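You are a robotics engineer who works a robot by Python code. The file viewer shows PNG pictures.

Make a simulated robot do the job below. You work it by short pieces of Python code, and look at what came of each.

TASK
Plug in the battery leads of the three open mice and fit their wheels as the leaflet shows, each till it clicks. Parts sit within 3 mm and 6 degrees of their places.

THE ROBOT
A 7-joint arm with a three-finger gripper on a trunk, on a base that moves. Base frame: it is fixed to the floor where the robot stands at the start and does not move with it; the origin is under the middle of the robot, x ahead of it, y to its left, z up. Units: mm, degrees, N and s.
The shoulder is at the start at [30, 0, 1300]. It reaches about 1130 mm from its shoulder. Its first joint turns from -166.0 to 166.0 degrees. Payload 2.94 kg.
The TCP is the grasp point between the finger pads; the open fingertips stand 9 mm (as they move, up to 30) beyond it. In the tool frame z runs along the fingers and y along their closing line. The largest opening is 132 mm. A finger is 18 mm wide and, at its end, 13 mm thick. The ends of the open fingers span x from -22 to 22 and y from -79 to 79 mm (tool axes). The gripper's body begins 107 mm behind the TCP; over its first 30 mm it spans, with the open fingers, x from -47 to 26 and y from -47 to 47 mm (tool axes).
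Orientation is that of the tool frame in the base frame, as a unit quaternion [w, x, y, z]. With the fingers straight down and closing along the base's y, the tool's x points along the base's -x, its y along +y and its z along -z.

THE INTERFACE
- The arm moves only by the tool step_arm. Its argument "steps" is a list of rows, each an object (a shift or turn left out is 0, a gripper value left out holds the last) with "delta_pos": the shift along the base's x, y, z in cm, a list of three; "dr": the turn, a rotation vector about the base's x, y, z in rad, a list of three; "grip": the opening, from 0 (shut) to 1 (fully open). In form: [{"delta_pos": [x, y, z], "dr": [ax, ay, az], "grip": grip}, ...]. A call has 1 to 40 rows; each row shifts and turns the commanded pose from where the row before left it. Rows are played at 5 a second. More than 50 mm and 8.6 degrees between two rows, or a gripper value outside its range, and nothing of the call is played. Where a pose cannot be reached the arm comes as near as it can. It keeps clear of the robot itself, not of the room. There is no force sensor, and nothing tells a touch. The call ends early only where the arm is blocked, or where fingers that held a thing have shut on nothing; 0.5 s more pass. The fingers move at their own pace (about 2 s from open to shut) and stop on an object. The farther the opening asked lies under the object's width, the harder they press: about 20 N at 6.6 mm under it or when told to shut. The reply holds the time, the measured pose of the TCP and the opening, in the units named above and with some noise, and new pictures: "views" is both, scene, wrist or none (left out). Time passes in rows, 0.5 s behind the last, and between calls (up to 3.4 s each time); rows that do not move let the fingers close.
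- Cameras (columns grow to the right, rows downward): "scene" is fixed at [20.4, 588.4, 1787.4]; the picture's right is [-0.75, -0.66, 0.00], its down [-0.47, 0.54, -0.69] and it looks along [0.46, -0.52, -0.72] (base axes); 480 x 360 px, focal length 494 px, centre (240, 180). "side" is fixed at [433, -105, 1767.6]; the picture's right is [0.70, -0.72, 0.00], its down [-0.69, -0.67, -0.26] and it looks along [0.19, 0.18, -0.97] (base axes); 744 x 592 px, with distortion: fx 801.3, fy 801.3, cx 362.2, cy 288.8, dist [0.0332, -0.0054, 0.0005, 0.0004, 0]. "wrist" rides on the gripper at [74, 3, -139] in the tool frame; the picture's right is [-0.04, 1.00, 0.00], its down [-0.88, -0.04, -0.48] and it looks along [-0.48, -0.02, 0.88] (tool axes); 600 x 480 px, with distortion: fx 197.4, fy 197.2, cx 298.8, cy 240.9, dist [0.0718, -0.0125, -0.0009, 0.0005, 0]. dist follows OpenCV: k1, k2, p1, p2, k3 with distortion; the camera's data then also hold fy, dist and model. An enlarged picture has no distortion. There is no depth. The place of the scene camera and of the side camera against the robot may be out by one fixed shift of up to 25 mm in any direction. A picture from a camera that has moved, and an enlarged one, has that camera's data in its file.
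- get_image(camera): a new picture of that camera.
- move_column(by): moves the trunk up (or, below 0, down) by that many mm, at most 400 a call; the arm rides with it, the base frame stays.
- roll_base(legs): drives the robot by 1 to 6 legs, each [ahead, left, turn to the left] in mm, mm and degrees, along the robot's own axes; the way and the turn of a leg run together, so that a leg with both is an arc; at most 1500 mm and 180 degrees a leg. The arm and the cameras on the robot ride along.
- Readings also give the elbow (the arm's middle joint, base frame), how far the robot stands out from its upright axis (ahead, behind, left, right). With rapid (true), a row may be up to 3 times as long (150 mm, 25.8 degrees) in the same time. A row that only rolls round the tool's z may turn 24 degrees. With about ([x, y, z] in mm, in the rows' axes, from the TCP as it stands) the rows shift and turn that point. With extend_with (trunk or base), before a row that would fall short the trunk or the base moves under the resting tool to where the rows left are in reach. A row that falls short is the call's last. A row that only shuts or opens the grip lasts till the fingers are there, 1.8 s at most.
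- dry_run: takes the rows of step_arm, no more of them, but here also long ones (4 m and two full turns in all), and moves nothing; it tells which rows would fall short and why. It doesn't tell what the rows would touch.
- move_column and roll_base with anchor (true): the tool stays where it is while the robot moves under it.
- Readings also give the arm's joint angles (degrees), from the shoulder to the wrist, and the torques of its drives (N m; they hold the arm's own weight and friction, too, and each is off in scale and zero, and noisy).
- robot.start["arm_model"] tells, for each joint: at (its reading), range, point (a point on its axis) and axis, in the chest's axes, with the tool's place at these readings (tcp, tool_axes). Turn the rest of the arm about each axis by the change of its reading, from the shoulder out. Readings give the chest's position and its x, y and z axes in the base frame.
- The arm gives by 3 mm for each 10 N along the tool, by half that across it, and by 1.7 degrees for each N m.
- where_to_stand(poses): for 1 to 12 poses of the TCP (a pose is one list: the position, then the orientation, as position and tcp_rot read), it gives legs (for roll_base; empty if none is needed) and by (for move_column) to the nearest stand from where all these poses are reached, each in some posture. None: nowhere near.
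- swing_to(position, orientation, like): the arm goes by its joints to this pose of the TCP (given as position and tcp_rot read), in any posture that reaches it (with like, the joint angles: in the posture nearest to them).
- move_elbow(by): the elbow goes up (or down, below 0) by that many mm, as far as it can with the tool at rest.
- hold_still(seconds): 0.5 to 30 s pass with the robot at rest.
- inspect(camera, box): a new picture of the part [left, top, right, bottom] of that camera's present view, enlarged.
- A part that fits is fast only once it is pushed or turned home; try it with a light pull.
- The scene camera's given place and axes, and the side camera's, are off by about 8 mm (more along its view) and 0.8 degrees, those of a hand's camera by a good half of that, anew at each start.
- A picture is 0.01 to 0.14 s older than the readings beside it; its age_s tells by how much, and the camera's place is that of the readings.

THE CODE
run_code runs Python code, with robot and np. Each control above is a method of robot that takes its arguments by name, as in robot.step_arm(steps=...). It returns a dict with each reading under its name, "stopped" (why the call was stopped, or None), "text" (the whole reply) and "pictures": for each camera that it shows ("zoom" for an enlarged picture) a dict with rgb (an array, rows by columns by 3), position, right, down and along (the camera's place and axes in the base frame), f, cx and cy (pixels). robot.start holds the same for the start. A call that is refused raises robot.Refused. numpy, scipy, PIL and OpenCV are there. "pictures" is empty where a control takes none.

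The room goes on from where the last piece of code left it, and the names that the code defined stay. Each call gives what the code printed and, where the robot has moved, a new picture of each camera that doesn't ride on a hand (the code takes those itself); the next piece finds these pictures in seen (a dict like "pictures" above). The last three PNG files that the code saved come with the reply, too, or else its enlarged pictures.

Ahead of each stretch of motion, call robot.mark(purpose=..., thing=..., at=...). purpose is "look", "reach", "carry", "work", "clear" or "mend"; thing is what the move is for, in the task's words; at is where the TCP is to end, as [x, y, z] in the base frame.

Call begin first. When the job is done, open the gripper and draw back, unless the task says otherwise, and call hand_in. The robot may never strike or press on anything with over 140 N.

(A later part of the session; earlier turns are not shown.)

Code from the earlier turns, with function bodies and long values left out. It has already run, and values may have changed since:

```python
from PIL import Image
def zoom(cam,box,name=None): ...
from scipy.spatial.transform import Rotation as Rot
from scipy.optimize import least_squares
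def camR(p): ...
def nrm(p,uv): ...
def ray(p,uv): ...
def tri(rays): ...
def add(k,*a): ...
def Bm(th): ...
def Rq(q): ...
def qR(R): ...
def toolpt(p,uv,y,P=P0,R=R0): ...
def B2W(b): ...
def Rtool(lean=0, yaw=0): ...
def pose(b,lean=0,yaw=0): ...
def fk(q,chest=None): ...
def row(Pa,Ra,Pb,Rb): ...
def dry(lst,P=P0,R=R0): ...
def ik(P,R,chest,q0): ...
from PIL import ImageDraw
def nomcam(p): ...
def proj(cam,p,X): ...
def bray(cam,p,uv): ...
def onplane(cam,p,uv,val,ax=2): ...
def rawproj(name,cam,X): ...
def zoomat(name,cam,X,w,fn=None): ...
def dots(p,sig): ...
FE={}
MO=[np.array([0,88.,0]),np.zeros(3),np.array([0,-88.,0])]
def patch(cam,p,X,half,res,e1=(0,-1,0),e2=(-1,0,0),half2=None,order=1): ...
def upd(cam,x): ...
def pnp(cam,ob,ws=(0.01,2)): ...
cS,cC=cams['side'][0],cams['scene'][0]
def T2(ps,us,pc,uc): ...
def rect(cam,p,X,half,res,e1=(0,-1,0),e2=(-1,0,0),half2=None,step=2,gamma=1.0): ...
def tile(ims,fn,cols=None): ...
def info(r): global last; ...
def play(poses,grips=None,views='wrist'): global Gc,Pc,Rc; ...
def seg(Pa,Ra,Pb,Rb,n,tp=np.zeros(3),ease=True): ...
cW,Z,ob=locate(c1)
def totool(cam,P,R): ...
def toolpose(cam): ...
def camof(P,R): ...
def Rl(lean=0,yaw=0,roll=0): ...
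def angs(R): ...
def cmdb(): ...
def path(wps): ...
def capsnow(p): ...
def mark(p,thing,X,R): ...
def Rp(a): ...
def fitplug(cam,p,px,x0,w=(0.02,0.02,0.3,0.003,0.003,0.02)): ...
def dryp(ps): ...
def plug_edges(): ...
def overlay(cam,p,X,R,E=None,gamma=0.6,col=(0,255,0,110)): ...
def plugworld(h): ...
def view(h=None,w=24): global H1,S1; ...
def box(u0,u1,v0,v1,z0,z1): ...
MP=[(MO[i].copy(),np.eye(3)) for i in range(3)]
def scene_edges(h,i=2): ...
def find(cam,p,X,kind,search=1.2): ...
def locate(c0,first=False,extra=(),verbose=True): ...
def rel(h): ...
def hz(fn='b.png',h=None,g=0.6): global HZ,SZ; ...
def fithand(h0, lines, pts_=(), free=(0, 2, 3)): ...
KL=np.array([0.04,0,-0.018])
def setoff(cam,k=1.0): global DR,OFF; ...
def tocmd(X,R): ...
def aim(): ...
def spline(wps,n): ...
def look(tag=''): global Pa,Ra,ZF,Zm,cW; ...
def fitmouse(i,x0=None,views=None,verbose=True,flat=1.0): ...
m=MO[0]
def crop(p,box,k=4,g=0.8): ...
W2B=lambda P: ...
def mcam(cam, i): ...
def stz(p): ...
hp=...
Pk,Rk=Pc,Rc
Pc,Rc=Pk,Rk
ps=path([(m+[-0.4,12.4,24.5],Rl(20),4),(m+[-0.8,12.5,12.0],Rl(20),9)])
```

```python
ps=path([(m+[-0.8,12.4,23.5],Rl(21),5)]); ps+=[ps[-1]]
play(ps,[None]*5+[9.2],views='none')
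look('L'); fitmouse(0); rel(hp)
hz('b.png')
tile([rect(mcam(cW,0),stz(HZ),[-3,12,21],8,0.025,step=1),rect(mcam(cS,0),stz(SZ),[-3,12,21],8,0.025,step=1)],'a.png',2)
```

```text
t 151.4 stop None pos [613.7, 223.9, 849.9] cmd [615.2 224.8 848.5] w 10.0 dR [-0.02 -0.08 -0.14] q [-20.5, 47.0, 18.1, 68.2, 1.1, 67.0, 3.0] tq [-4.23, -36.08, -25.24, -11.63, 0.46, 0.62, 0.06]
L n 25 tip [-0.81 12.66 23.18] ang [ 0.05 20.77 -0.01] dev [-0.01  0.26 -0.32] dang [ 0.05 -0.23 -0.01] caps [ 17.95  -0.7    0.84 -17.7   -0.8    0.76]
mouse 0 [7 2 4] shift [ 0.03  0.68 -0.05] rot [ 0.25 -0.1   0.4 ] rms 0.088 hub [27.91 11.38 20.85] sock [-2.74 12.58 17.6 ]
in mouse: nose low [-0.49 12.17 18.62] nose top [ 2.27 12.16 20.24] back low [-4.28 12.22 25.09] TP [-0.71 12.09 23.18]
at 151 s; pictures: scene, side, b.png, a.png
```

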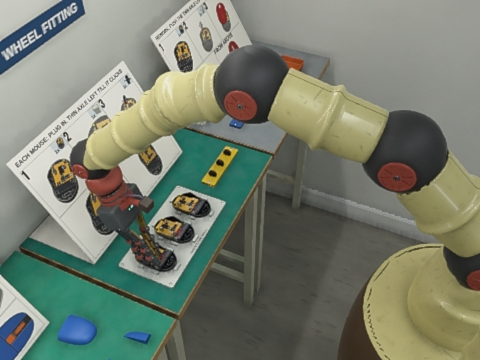

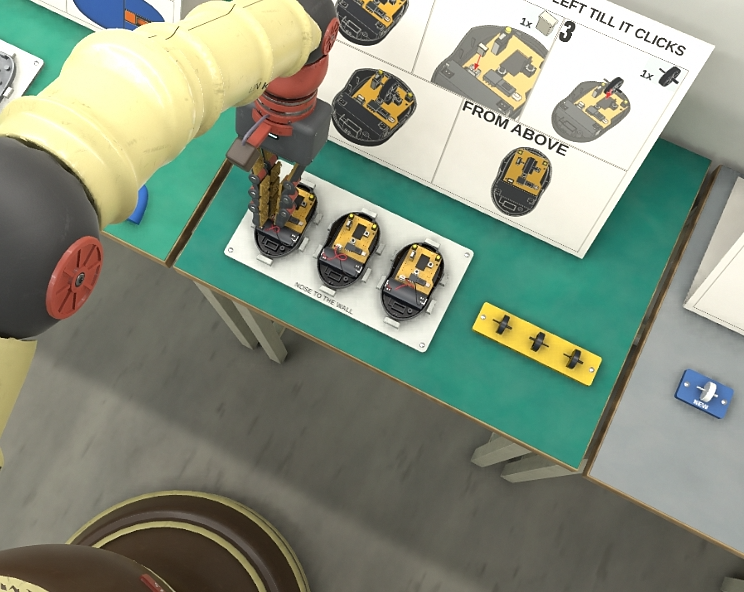

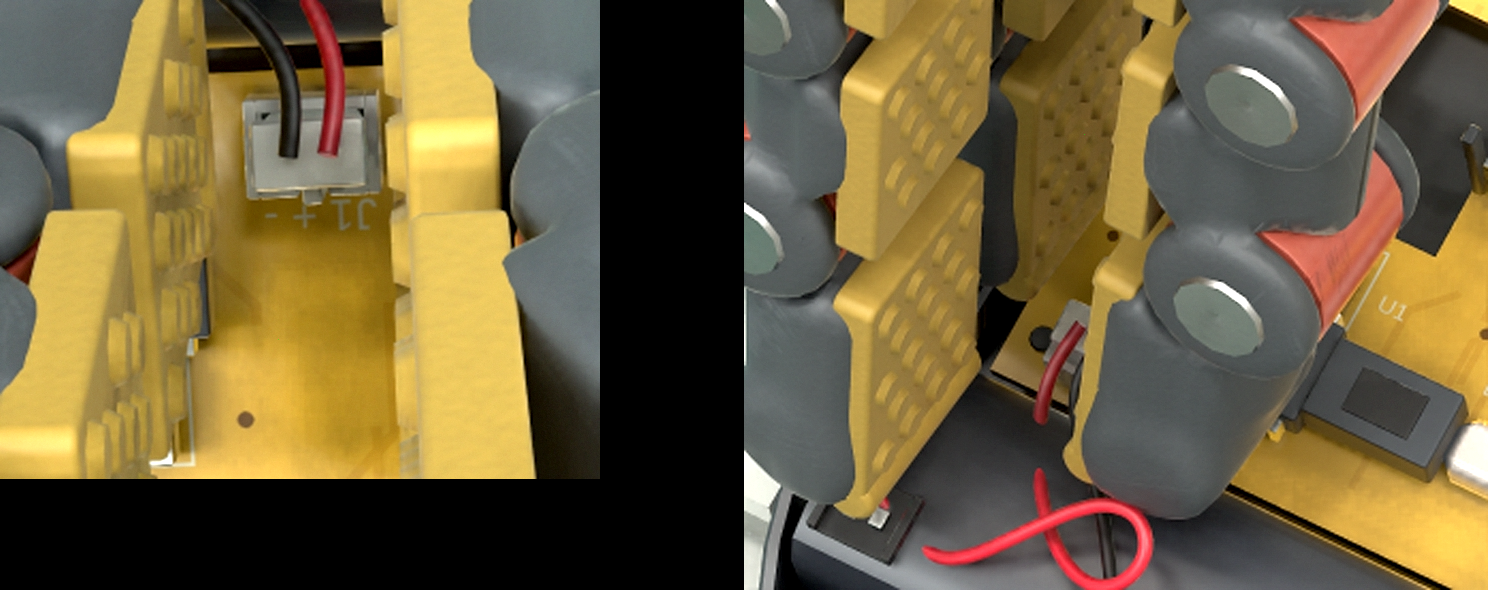

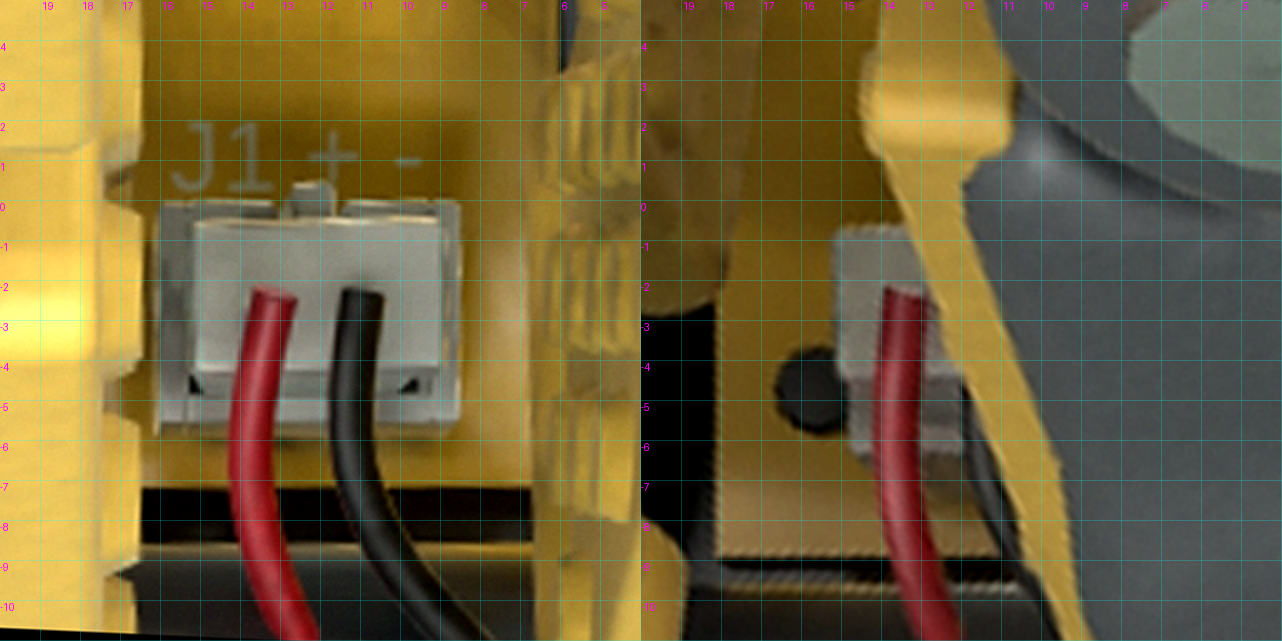

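```python
def chain(*segs):
    # each seg: list of waypoints for path(), or an int = hold rows
    global Pc,Rc
    Pk,Rk=Pc,Rc; out=[]
    for s in segs:
        if isinstance(s,int): out+=[(Pc,Rc)]*s
        elif isinstance(s,tuple): out+=spline(*s)
        else: out+=path(s)
        Pc,Rc=out[-1]
    Pc,Rc=Pk,Rk
    return out
def gl(n,**kw):
    g=[None]*n
    for k,v in kw.items(): g[int(k[1:])]=v
    return g
mark('work','battery plug of the left mouse',m+[-2.3,12.4,20.9],Rl(26))
ps=chain([(m+[-2.3,12.4,18.7],Rl(26),5)],2,[(m+[-2.3,12.4,21.2],Rl(26),3)])
play(ps,gl(len(ps),r5=5.95),views='none')
look('L'); MPk=MP[0]; fitmouse(0,flat=0.02); rel(hp)
hz('b.png')
tile([rect(mcam(cW,0),stz(HZ),[-3,12,21],8,0.025,step=1),rect(mcam(cS,0),stz(SZ),[-3,12,21],8,0.025,step=1)],'a.png',2)
```

```text
t 154.1 stop None pos [615.7, 223.7, 847.1] cmd [616.  225.1 845.8] w 6.2 dR [ 0.25  0.05 -0.04] q [-20.3, 51.7, 15.9, 63.6, 1.6, 74.1, 2.5] tq [-3.94, -37.94, -24.91, -11.01, 0.48, 0.7, 0.01]
L n 25 tip [-1.57 12.93 20.33] ang [ 0.43 25.83 -0.05] dev [ 0.73  0.53 -0.87] dang [ 0.43 -0.17 -0.05] caps [ 16.25  -1.15   0.88 -16.15  -1.3    0.81]
mouse 0 [7 2 3] shift [-0.45  0.76  0.74] rot [ 0.06 -0.09 -0.42] rms 0.037 hub [27.59 11.13 21.59] sock [-3.04 12.76 18.35]
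in mouse: nose low [-1.36 12.31 15.03] nose top [ 1.54 12.32 16.4 ] back low [-4.56 12.25 21.81] TP [-1.18 12.19 19.59]
at 154 s; pictures: scene, side, b.png, a.png
```

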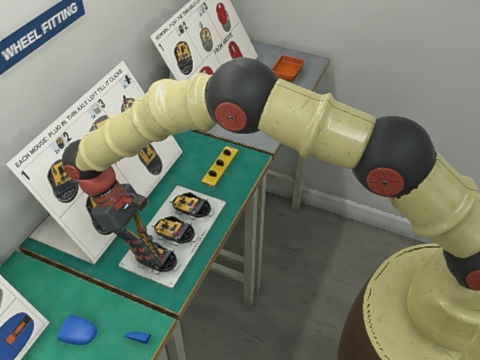

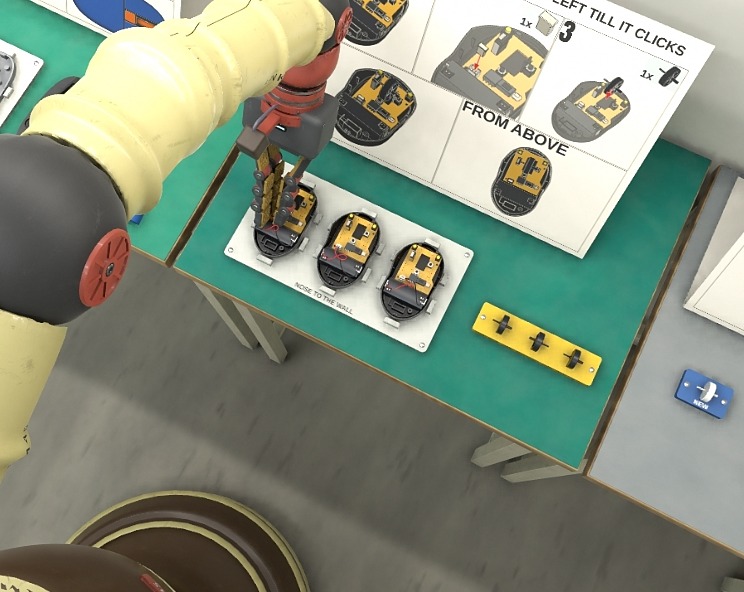

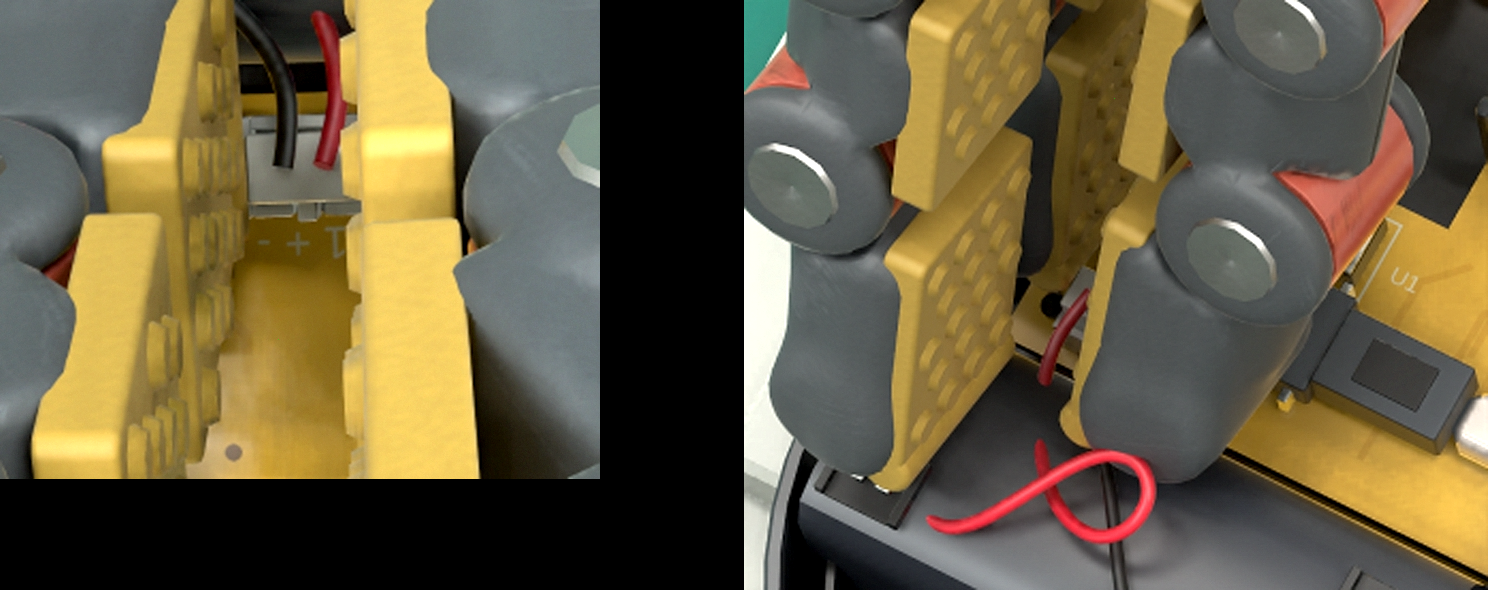

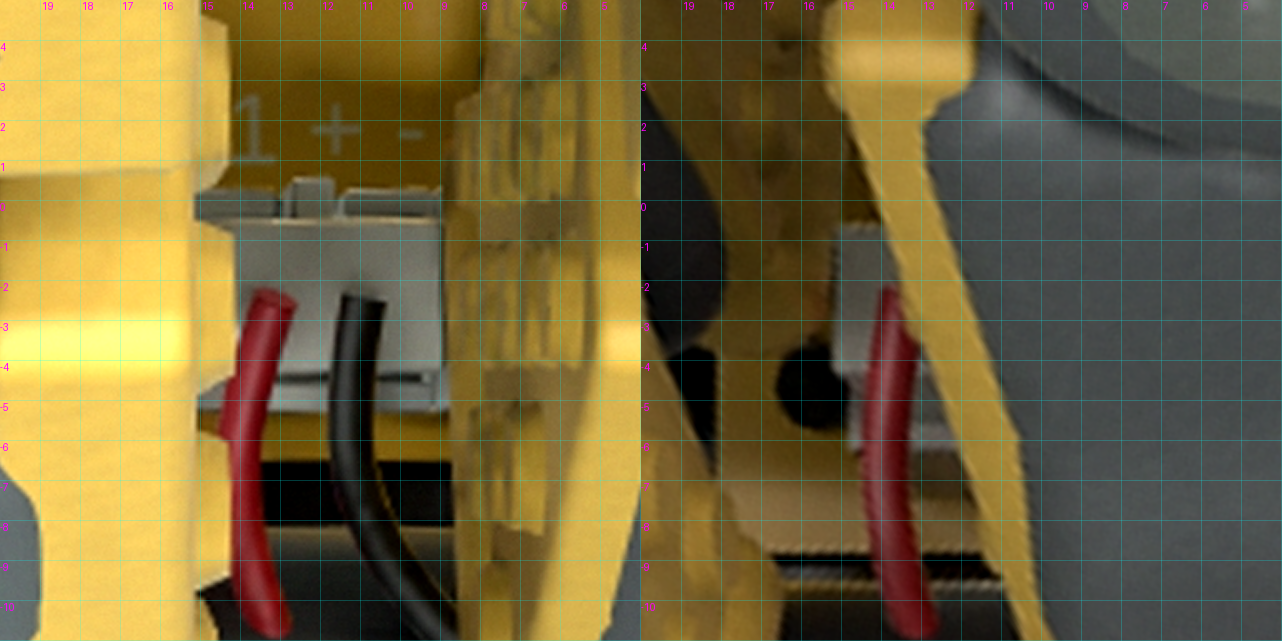

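```python
WC=[np.array([0.7,-210,15.5]),np.array([0.7,-255.5,15.5]),np.array([0.7,-301,15.5])]
WS=[zoomat('side',cS,w,36) for w in WC]; WCc=[zoomat('scene',cC,w,24) for w in WC]
gm=lambda p,g=0.6: Image.fromarray((255*(p['rgb']/255.)**g).astype(np.uint8))
tile([gm(p) for p in WS],'a.png',3)
tile([gm(p) for p in WCc],'b.png',3)
L1=zoom('side',[540,45,700,172]); L2=zoom('side',[470,135,580,222]); L3=zoom('side',[320,60,430,148])
tile([gm(p,0.8) for p in (L1,L2,L3)],'c.png',3)
```

```text
at 154 s; pictures: b.png
```

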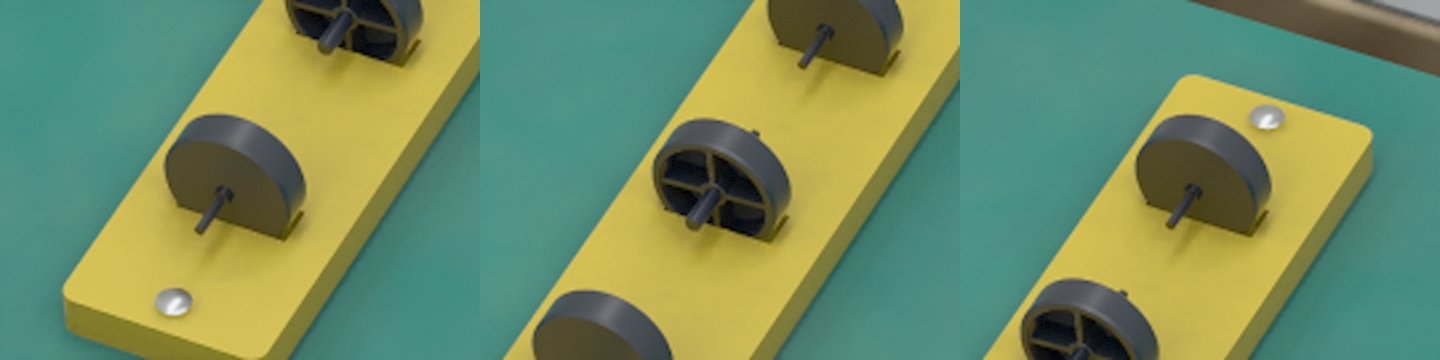

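```python
tile([gm(p) for p in WS],'a.png',2)
tile([gm(p,0.8) for p in (L1,L2,L3)],'c.png',2)
```

```text
at 154 s; pictures: a.png, c.png
```

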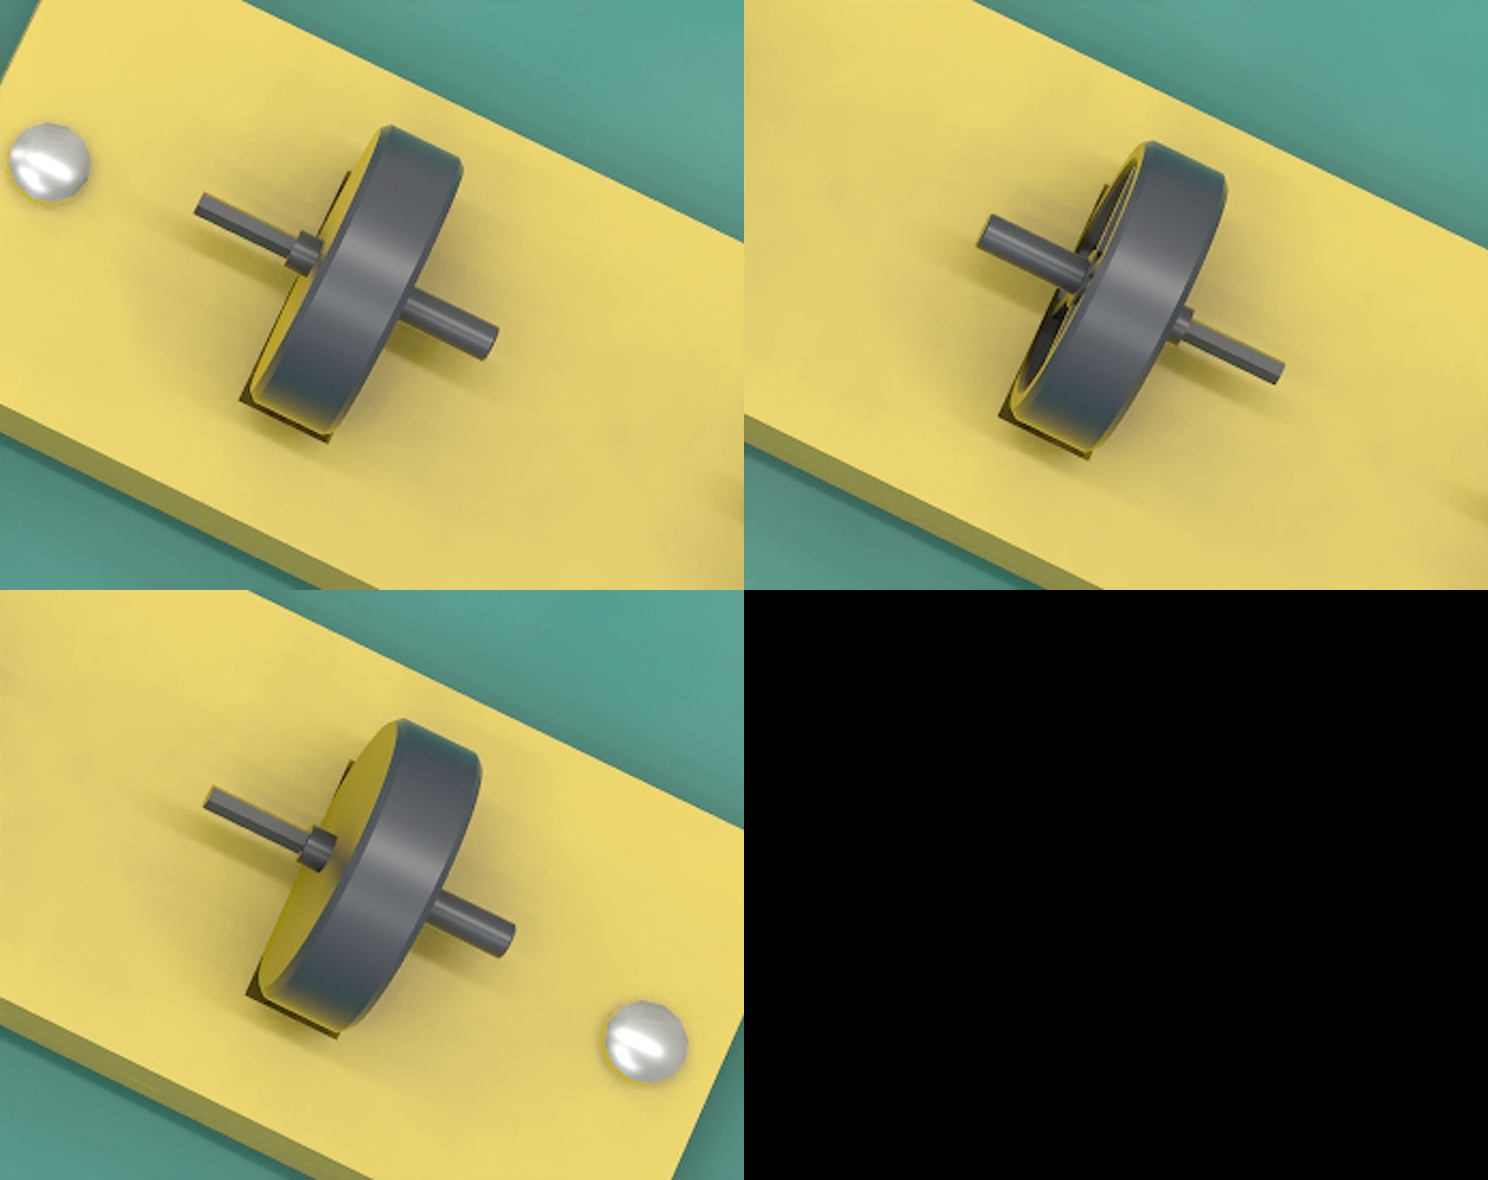

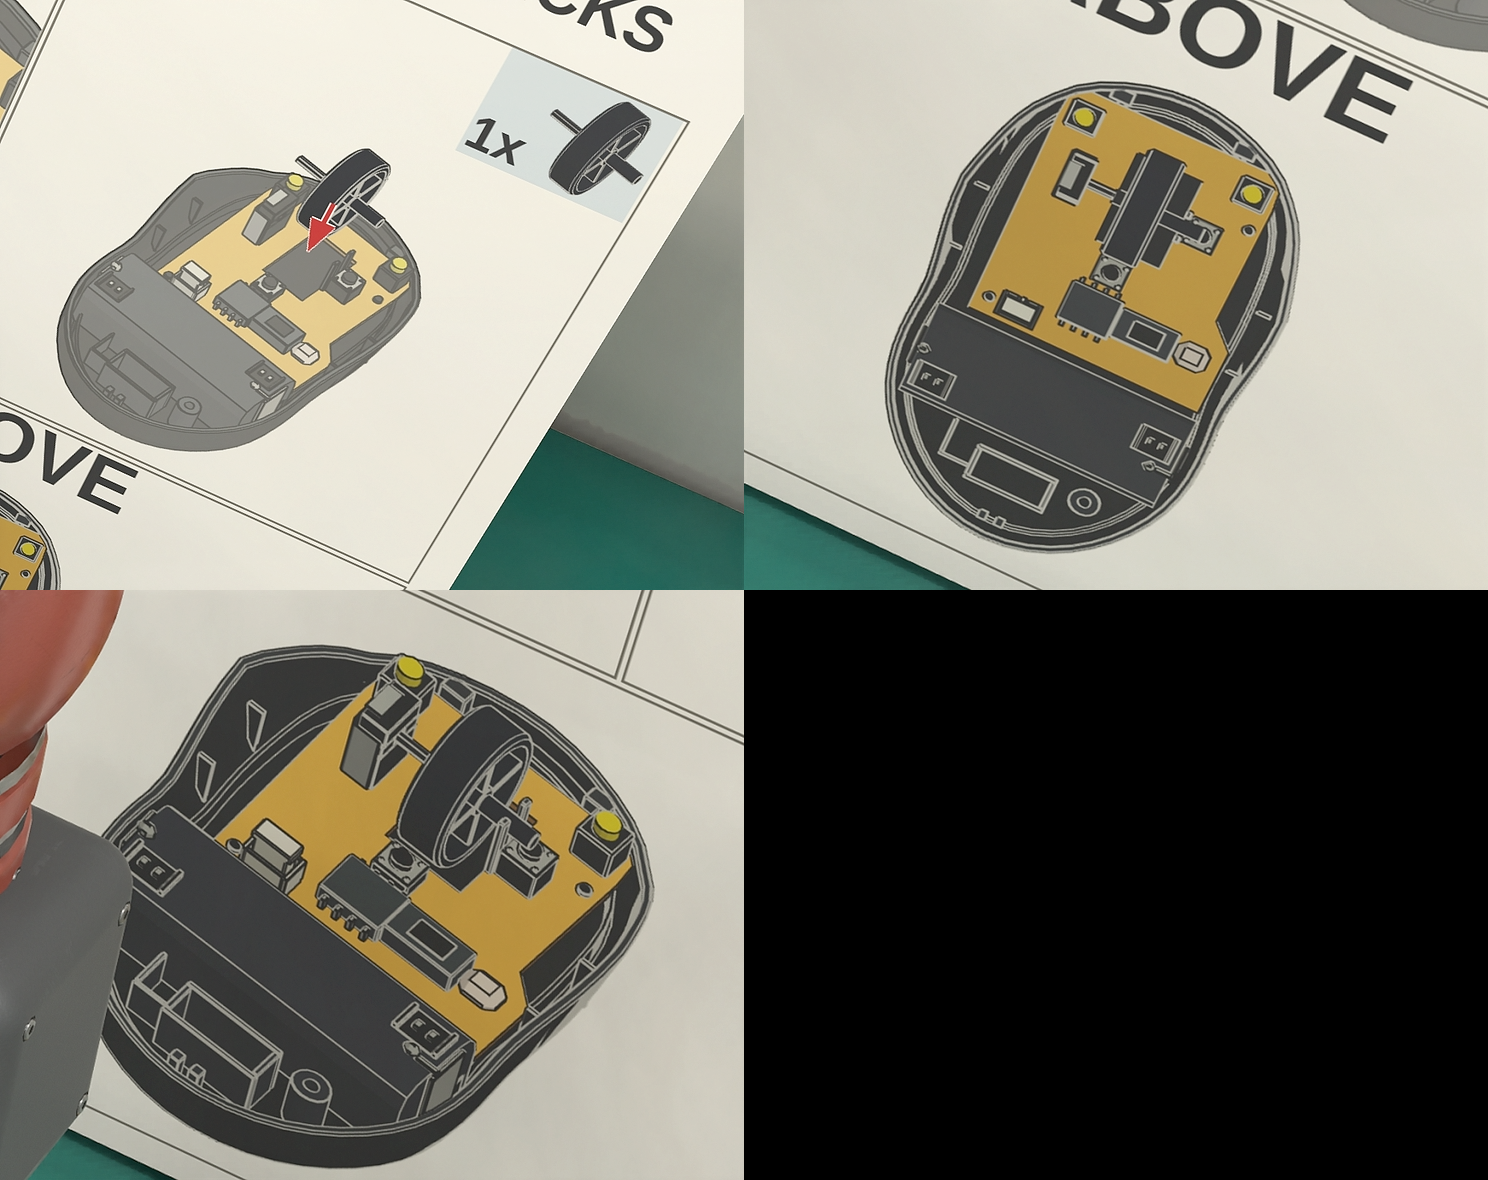

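```python
tile([rect(cS,p,w,16,0.05,step=2,gamma=0.6) for p,w in zip(WS,WC)],'a.png',3)
tile([rect(cC,p,w,16,0.05,step=2,gamma=0.6) for p,w in zip(WCc,WC)],'b.png',3)
print(KL)
```

```text
[ 0.04  0.   -0.02]
at 154 s; pictures: a.png, b.png
```

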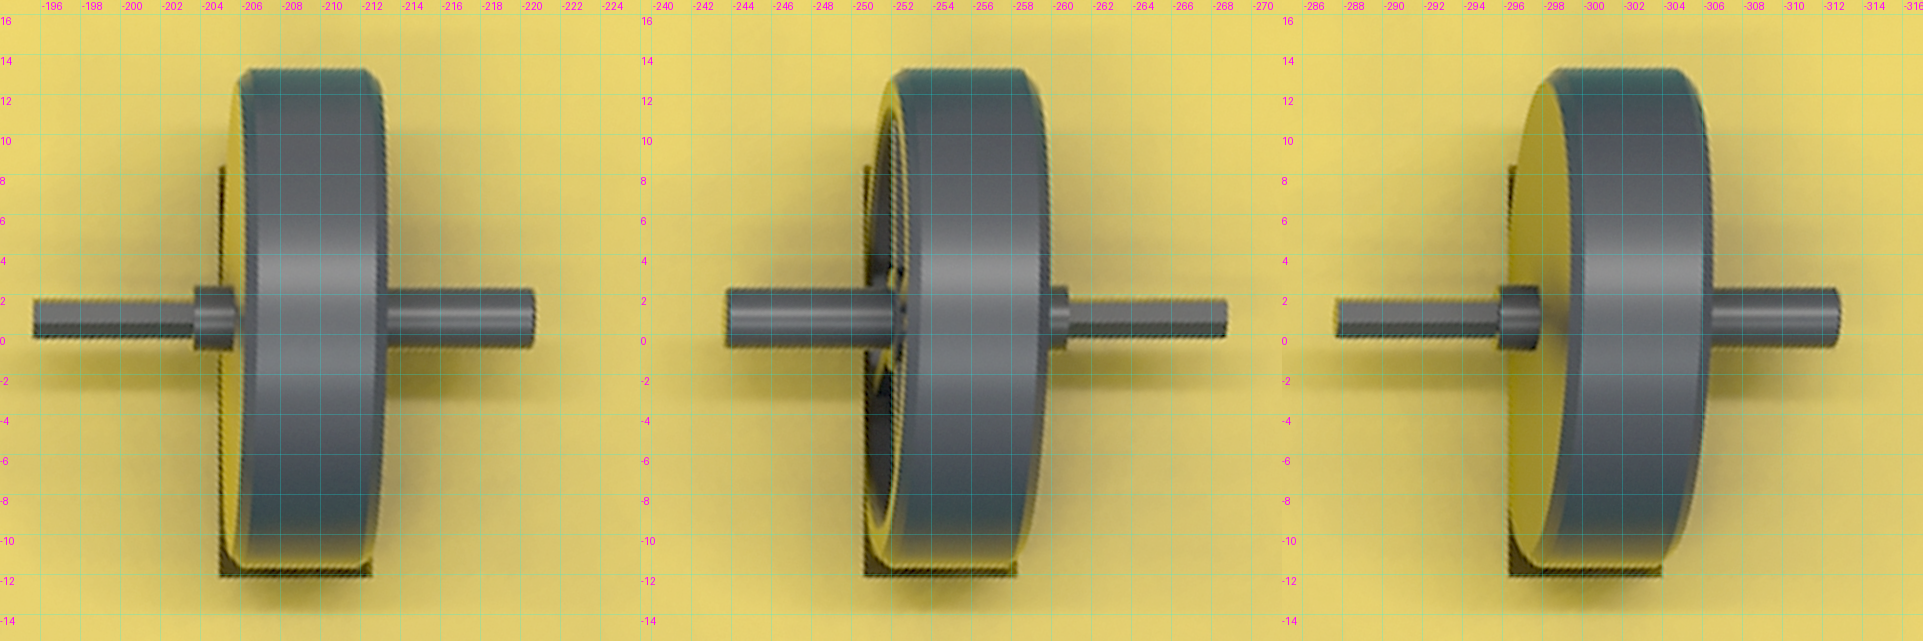

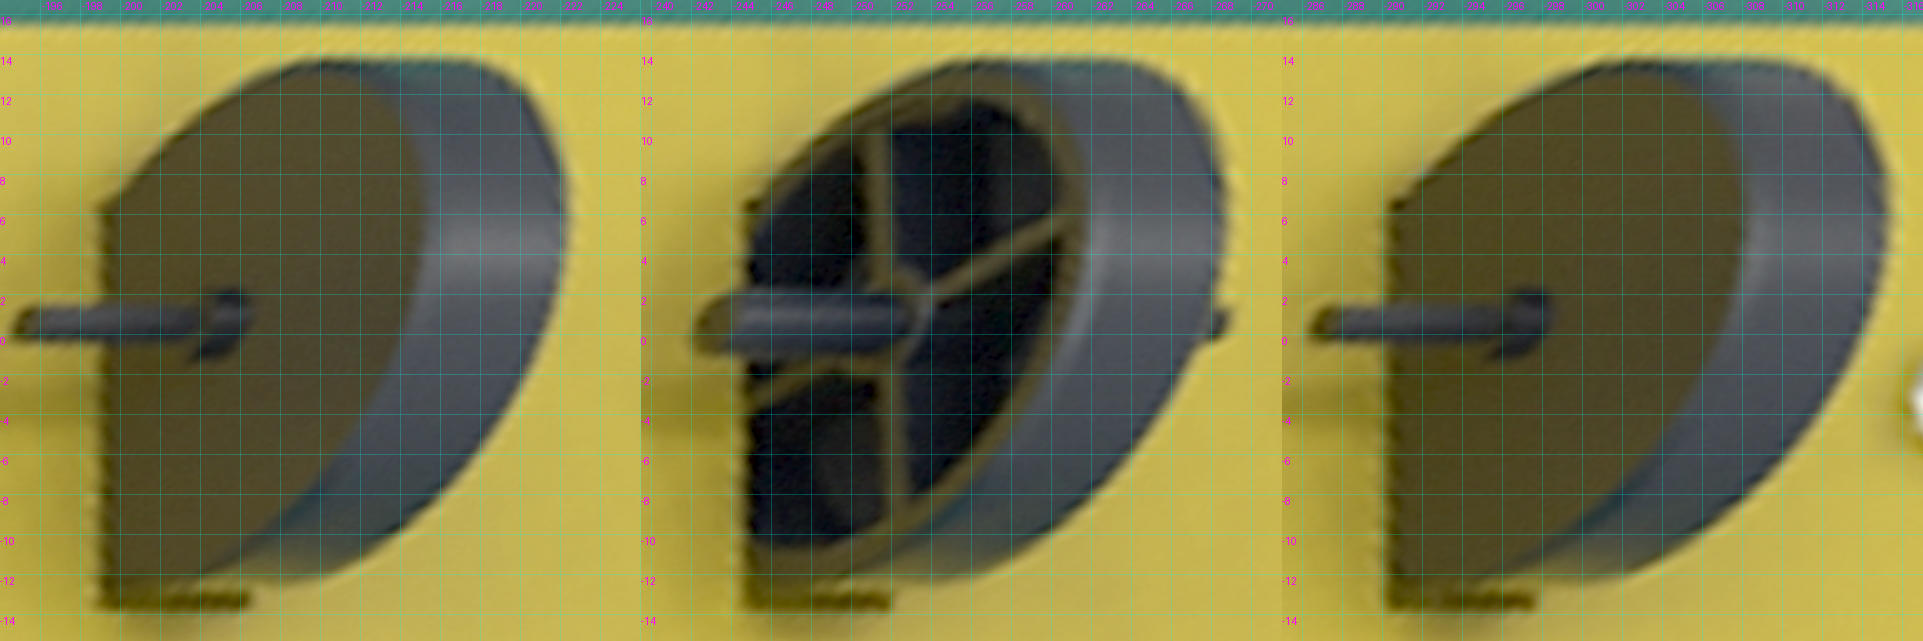

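```python
WC=[np.array([0.9,-209.2,15.0]),np.array([0.9,-255.3,15.0]),np.array([0.9,-301.3,15.0])]
mark('clear','battery plug of the left mouse',m+[-2.3,12,34],Rl(23))
ps=chain([(m+[-2.3,11.9,18.9],Rl(26),2)],2,[(m+[-2.3,11.9,33],Rl(23),3,False)])
play(ps,gl(len(ps),r1=9.2),views='none')
TP=np.array([0,0,33.0]); LW=5
mark('reach','first wheel',WC[0],Rl(LW))
ps=spline([(0.15,m+[-9,-5,48],19),(0.8,WC[0]+[0,18,48],LW+1),(1,WC[0]+[0,0,13],LW)],14)
print(dryp(ps))
play(ps,gl(len(ps),r2=14),views='none')
def wheel_edges():
    E=[]
    def circ(r,y,n=48):
        t=np.linspace(0,2*np.pi,n+1); P=np.c_[r*np.cos(t),np.full(n+1,y),r*np.sin(t)]
        E.extend(zip(P[:-1],P[1:]))
    for s in (1,-1): circ(12,3.0*s); circ(11.5,3.5*s)
    circ(1.55,3.5,16); circ(1.55,5.5,16); circ(0.95,5.5,12); circ(0.95,13.5,12); circ(1.45,-3.5,16); circ(1.45,-11.5,16)
    return E
WE=wheel_edges()
X,R=aim(); cW=camof(X-R@TP,R)
W0=robot.get_image(camera='wrist')['pictures']['wrist']; Image.fromarray(W0['rgb']).save('c.png')
Z1=zoomat('wrist',cW,WC[0]+[0,-10,0],110)
I=overlay(cW,Z1,np.zeros(3),np.eye(3),[(w+s*a,w+s*b) for w,s in zip(WC,(1,-1,1)) for a,b in WE]); I.save('a.png')
```

```text
t 155.9 stop None pos [614.4, 224.4, 859.0] cmd [614.8 224.2 857.9] w 8.7 dR [-0.05 -0.2  -0.07] q [-20.4, 48.0, 17.1, 66.7, 1.2, 70.5, 2.9] tq [-3.75, -36.5, -25.96, -12.21, 0.32, 0.7, 0.05]
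every row is in reach
True
t 159.3 stop None pos [705.6, -70.8, 857.9] cmd [707.1 -70.8 856.3] w 13.6 dR [-0.09  0.16  0.04] q [5.3, 41.5, 21.0, 70.9, -2.6, 50.8, -20.6] tq [-3.93, -36.03, -25.73, -11.78, 0.23, -0.28, -0.07]
at 159 s; pictures: scene, side, c.png, a.png
```

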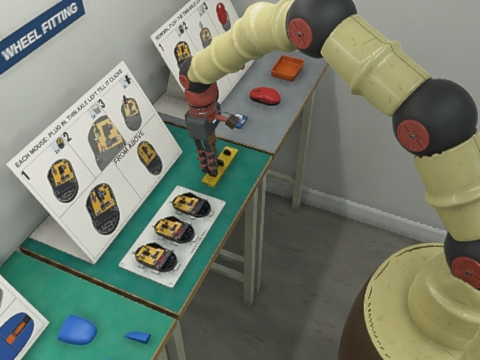

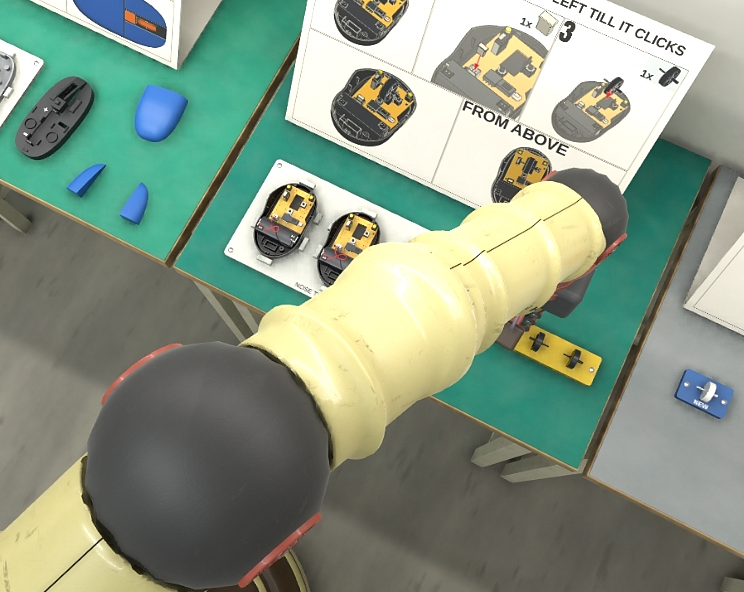

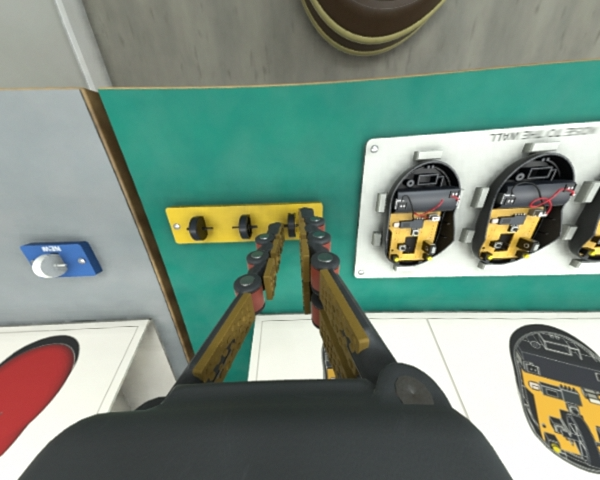

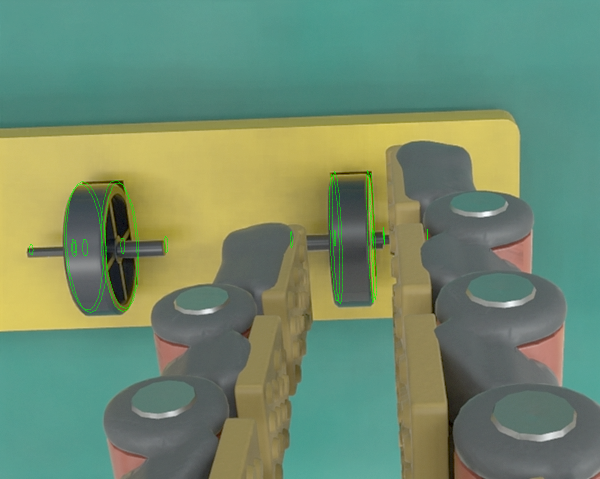

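```python
from scipy.ndimage import map_coordinates, gaussian_filter
def wheelpts(C):
    # C camera centre in wheel frame; returns points, tangents, tags (wheel frame)
    P=[];T=[];G=[]
    rho=np.hypot(C[0],C[2]); ph=np.arctan2(C[2],C[0]); s=np.sign(C[1])
    for r,ys,g in ((12,np.linspace(-2.2,2.2,6),'rim'),(0.92,np.linspace(6.5,12.5,8),'thin'),(1.45,np.linspace(-10.5,-4.8,8),'thick')):
        for k in (1,-1):
            a=ph+k*np.arccos(r/rho)
            for y in ys: P.append([r*np.cos(a),y,r*np.sin(a)]);T.append([0,1,0]);G.append(g)
    for a in np.radians(np.arange(-180,180,7.5)):
        d=abs(a)
        if d<np.radians(62):
            b=ph+a; P.append([11.5*np.cos(b),-3.5*s,11.5*np.sin(b)]);T.append([-np.sin(b),0,np.cos(b)]);G.append('far')
        if d<np.radians(65) or d>np.radians(115):
            b=ph+a; P.append([11.5*np.cos(b),3.5*s,11.5*np.sin(b)]);T.append([-np.sin(b),0,np.cos(b)]);G.append('near' if d<2 else 'nearlow')
    for r,y in ((0.88,13.5),(1.45,-11.5)):
        for a in (-0.3,0,0.3):
            b=ph+a+(np.pi if np.sign(y)==np.sign(C[1]-y) else 0); P.append([r*np.cos(b),y,r*np.sin(b)]);T.append([-np.sin(b),0,np.cos(b)]);G.append('tip')
    P=np.array(P);T=np.array(T,float);G=np.array(G)
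    D=C-P; D/=np.linalg.norm(D,axis=1)[:,None]; t=np.arange(1.0,40,0.25); Q=P[:,None]+t[None,:,None]*D[:,None]
    rr=np.hypot(Q[...,0],Q[...,2]); ax=np.isin(G,['thin','thick','tip'])[:,None]
    occ=np.where(ax,(rr<12.4)&(abs(Q[...,1])<3.9),(rr<2.2)&(Q[...,1]>-12)&(Q[...,1]<14)).any(1)
    return P[~occ],T[~occ],G[~occ]
def fingocc(Pt,Ct,w):
    D=Ct-Pt; L=np.linalg.norm(D,axis=1); D/=L[:,None]; t=np.arange(0,130,0.4); Q=Pt[:,None]+t[None,:,None]*D[:,None]
    zt=np.interp(w,[0,6.4,11,20],[27.25,28.45,29.1,30]); h=zt-Q[...,2]; yi=w/2+0.115*np.clip(h-2,0,None)-0.5; yo=w/2+0.115*h+np.minimum(15.5,7+2.0*np.clip(h,0,None))
    x=Q[...,0];y=Q[...,1]
    return ((h>-0.6)&(((abs(x)<9.7)&(-y>yi)&(-y<yo))|((abs(x)>3.3)&(abs(x)<22.7)&(y>yi)&(y<yo)))).any(1)
def wheelobs(cam,p,X,R,sr,hand=None,skip=(),thr=4):
    P,T,G=wheelpts(R.T@(cam[0]-X)); k=~np.isin(G,list(skip)); Pw=X+P@R.T
    if hand is not None:
        k&=~fingocc((Pw-hand[0])@hand[1],(cam[0]-hand[0])@hand[1],hand[2])
    P,T,G,Pw=P[k],T[k],G[k],Pw[k]
    uv=proj(cam,p,Pw); t=proj(cam,p,Pw+0.01*T@R.T)-uv; t/=np.linalg.norm(t,axis=1)[:,None]; n=np.c_[-t[:,1],t[:,0]]
    sc=p['f']/np.linalg.norm(X-cam[0]); s=np.arange(-sr*sc,sr*sc,0.25)
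    im=gaussian_filter(255*(p['rgb']/255.)**0.8,(0.8,0.8,0)); H,W=im.shape[:2]
    Q=uv[:,None]+s[None,:,None]*n[:,None]
    pr=np.stack([map_coordinates(im[...,c],[Q[...,1],Q[...,0]],order=3) for c in range(3)],-1)
    g=np.linalg.norm(np.gradient(pr,0.25,axis=1),axis=2)*np.exp(-0.5*(s/(sr*sc))**2); j=g.argmax(1)
    ok=(j>0)&(j<len(s)-1)&(g.max(1)>thr)&(Q[...,0].min(1)>1)&(Q[...,0].max(1)<W-2)&(Q[...,1].min(1)>1)&(Q[...,1].max(1)<H-2)
    return P[ok],(uv+s[j][:,None]*n)[ok],n[ok]/sc,G[ok]
def wres(cam,p,X,R,o): return ((proj(cam,p,X+o[0]@R.T)-o[1])*o[2]).sum(1)
def wdraw(cam,p,X,R,o=None,gamma=0.6):
    I=overlay(cam,p,X,R,WE,gamma=gamma,col=(0,255,0,80)); d=ImageDraw.Draw(I)
    if o is not None:
        for u in o[1]: d.ellipse([u[0]-1,u[1]-1,u[0]+1,u[1]+1],fill=(255,0,0))
    return I
RZ=np.diag([-1.,-1,1]); WR=[np.eye(3),RZ,np.eye(3)]
def fitwheel(X,R,views,hand=None,srs=(0.9,0.5,0.3),pri=(0.05,0.05,0.05,1,1),verbose=True):
    X0,R0=X.copy(),R.copy(); x=np.zeros(5)
    T=lambda x:(X0+x[:3],Rot.from_rotvec([x[3],0,x[4]]).as_matrix()@R0)
    for sr in srs:
        ob=[wheelobs(v[0],v[1],*T(x),sr,hand,v[2] if len(v)>2 else ()) for v in views]
        f=lambda y: np.concatenate([wres(v[0],v[1],*T(y),o) for v,o in zip(views,ob)]+[y*np.array(pri)])
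        s=least_squares(f,x,loss='cauchy',f_scale=0.08,x_scale=[1,1,1,.1,.1]); x=s.x
    X,R=T(x)
    if verbose: print('wheel',X,'axis',R[:,1].round(4)*100,'n',[len(o[0]) for o in ob],'med',[np.median(abs(wres(v[0],v[1],X,R,o))).round(3) if len(o[0]) else None for v,o in zip(views,ob)])
    return X,R,ob
ims=[]
for i in range(3):
    X,R,ob=fitwheel(WC[i],WR[i],[(cS,WS[i],('near','nearlow')),(cC,WCc[i])]); WC[i]=X
    ims+=[wdraw(cC,WCc[i],X,R,ob[1])]
ims.append(wdraw(cS,WS[2],X,R,ob[0]))
tile(ims,'a.png',2)
```

```text
wheel [   0.91 -209.3    14.93] axis [-0.1  99.99 -1.1 ] n [67, 70] med [np.float64(0.04), np.float64(0.043)]
wheel [   0.94 -255.32   14.88] axis [  -0.21 -100.      0.74] n [67, 69] med [np.float64(0.039), np.float64(0.049)]
wheel [   1.   -301.48   14.7 ] axis [ 0.08 99.99 -1.53] n [65, 72] med [np.float64(0.04), np.float64(0.032)]
at 159 s; pictures: a.png
```

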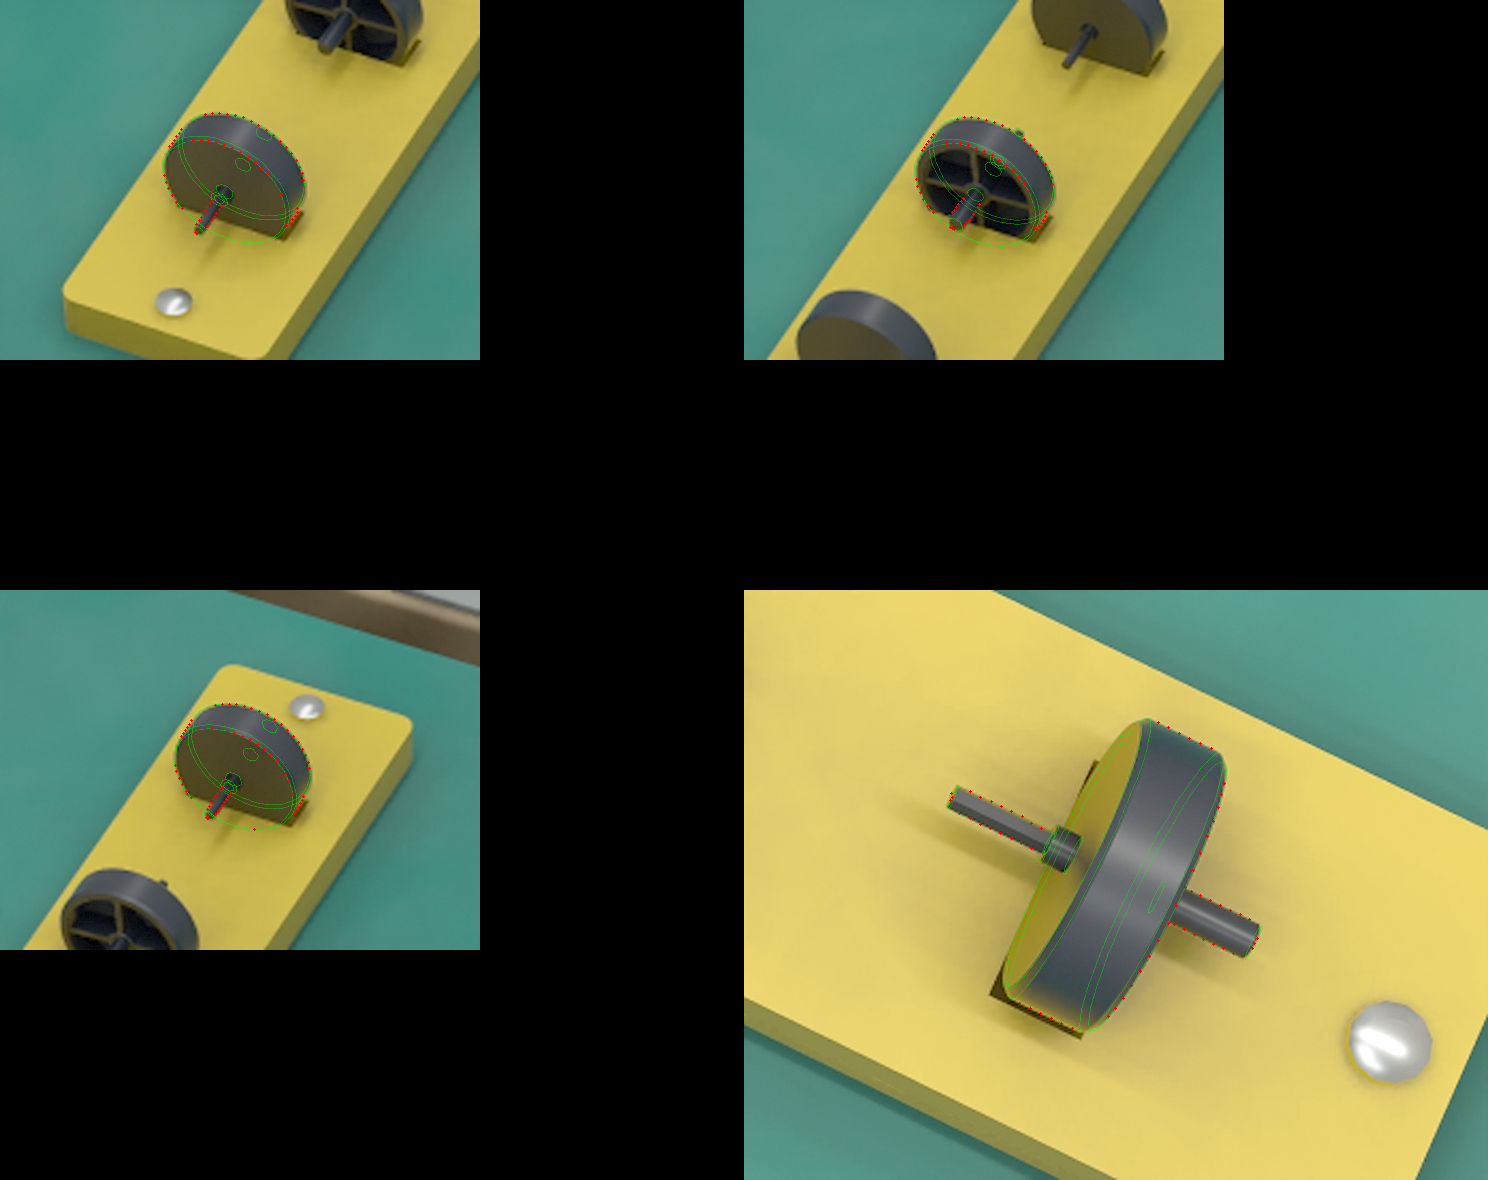

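```python
def lookh(stand,mice=(2,1),save='a.png'):
    global cW,Pa,Ra,ZW
    X,R=aim(); c0=camof(X-R@TP,R)
    ZW={i:zoomat('wrist',c0,WC[i],56) for i in stand}; ZM={i:zoomat('wrist',c0,MO[i]+[15,0,15],100) for i in mice}
    cam=lambda x:(lambda R2:camof(X+x[:3]-R2@TP,R2))(Rot.from_rotvec(x[3:]).as_matrix()@R)
    x=np.zeros(6)
    for it,sr in enumerate((2.0,1.0,0.5,0.3)):
        c=cam(x); hand=toolpose(c)+(last['width'],)
        ow={i:wheelobs(c,ZW[i],WC[i],WR[i],sr,hand,('nearlow','near')+(('thin',) if it==0 else ())) for i in stand}
        om=[]
        for i in mice:
            for k,(Xf,kind) in FE.items():
                if kind=='pin' or (it==0 and kind!='yel'): continue
                Xw=MP[i][0]+MP[i][1]@Xf; uv=find(c,ZM[i],Xw,kind,5 if it==0 else (1.3 if it==1 else 0.6))
                if uv is not None: om.append((ZM[i],Xw,uv))
        def f(y):
            c=cam(y)
            return np.concatenate([0.5*wres(c,ZW[i],WC[i],WR[i],ow[i]) for i in stand]+[(proj(c,p,Xw)[0]-uv)/p['f']*np.linalg.norm(Xw-c[0]) for p,Xw,uv in om]+[y*np.array([.01,.01,.01,1,1,1])*(30 if it==0 else 3)])
        s=least_squares(f,x,loss='soft_l1' if it<2 else 'cauchy',f_scale=0.1,x_scale=[1,1,1,.01,.01,.01]); x=s.x
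    cW=cam(x); Pa,Ra=toolpose(cW)
    print('n',[len(o[0]) for o in ow.values()],len(om),'med',np.median(abs(s.fun)).round(3),'TP',Pa+Ra@TP,'ang',angs(Ra),'dev',x[:3],np.degrees(x[3:]))
    tile([wdraw(cW,ZW[i],WC[i],WR[i],ow[i]) for i in stand],save,3)
lookh([0,1,2])
fitmouse(0,x0=[-0.4,0.5,-0.1,0,0,0],views=[(cS,zoomat('side',cS,MO[0]+[15,0,15],110)),(cC,zoomat('scene',cC,MO[0]+[15,0,15],70))])
zoomat('side',cS,MO[0]+[0,0,15],110,'b.png');
```

```text
n [35, 63, 50] 24 med 0.03 TP [   0.42 -208.82   27.5 ] ang [0.1  5.03 0.13] dev [-0.48  0.38 -0.5 ] [0.11 0.03 0.13]
mouse 0 [15 16] shift [-0.89  0.78 -0.04] rot [ 0.05 -0.07 -0.11] rms 0.034 hub [27.1  11.31 20.81] sock [-3.54 12.77 17.57]
at 159 s; pictures: a.png, b.png
```

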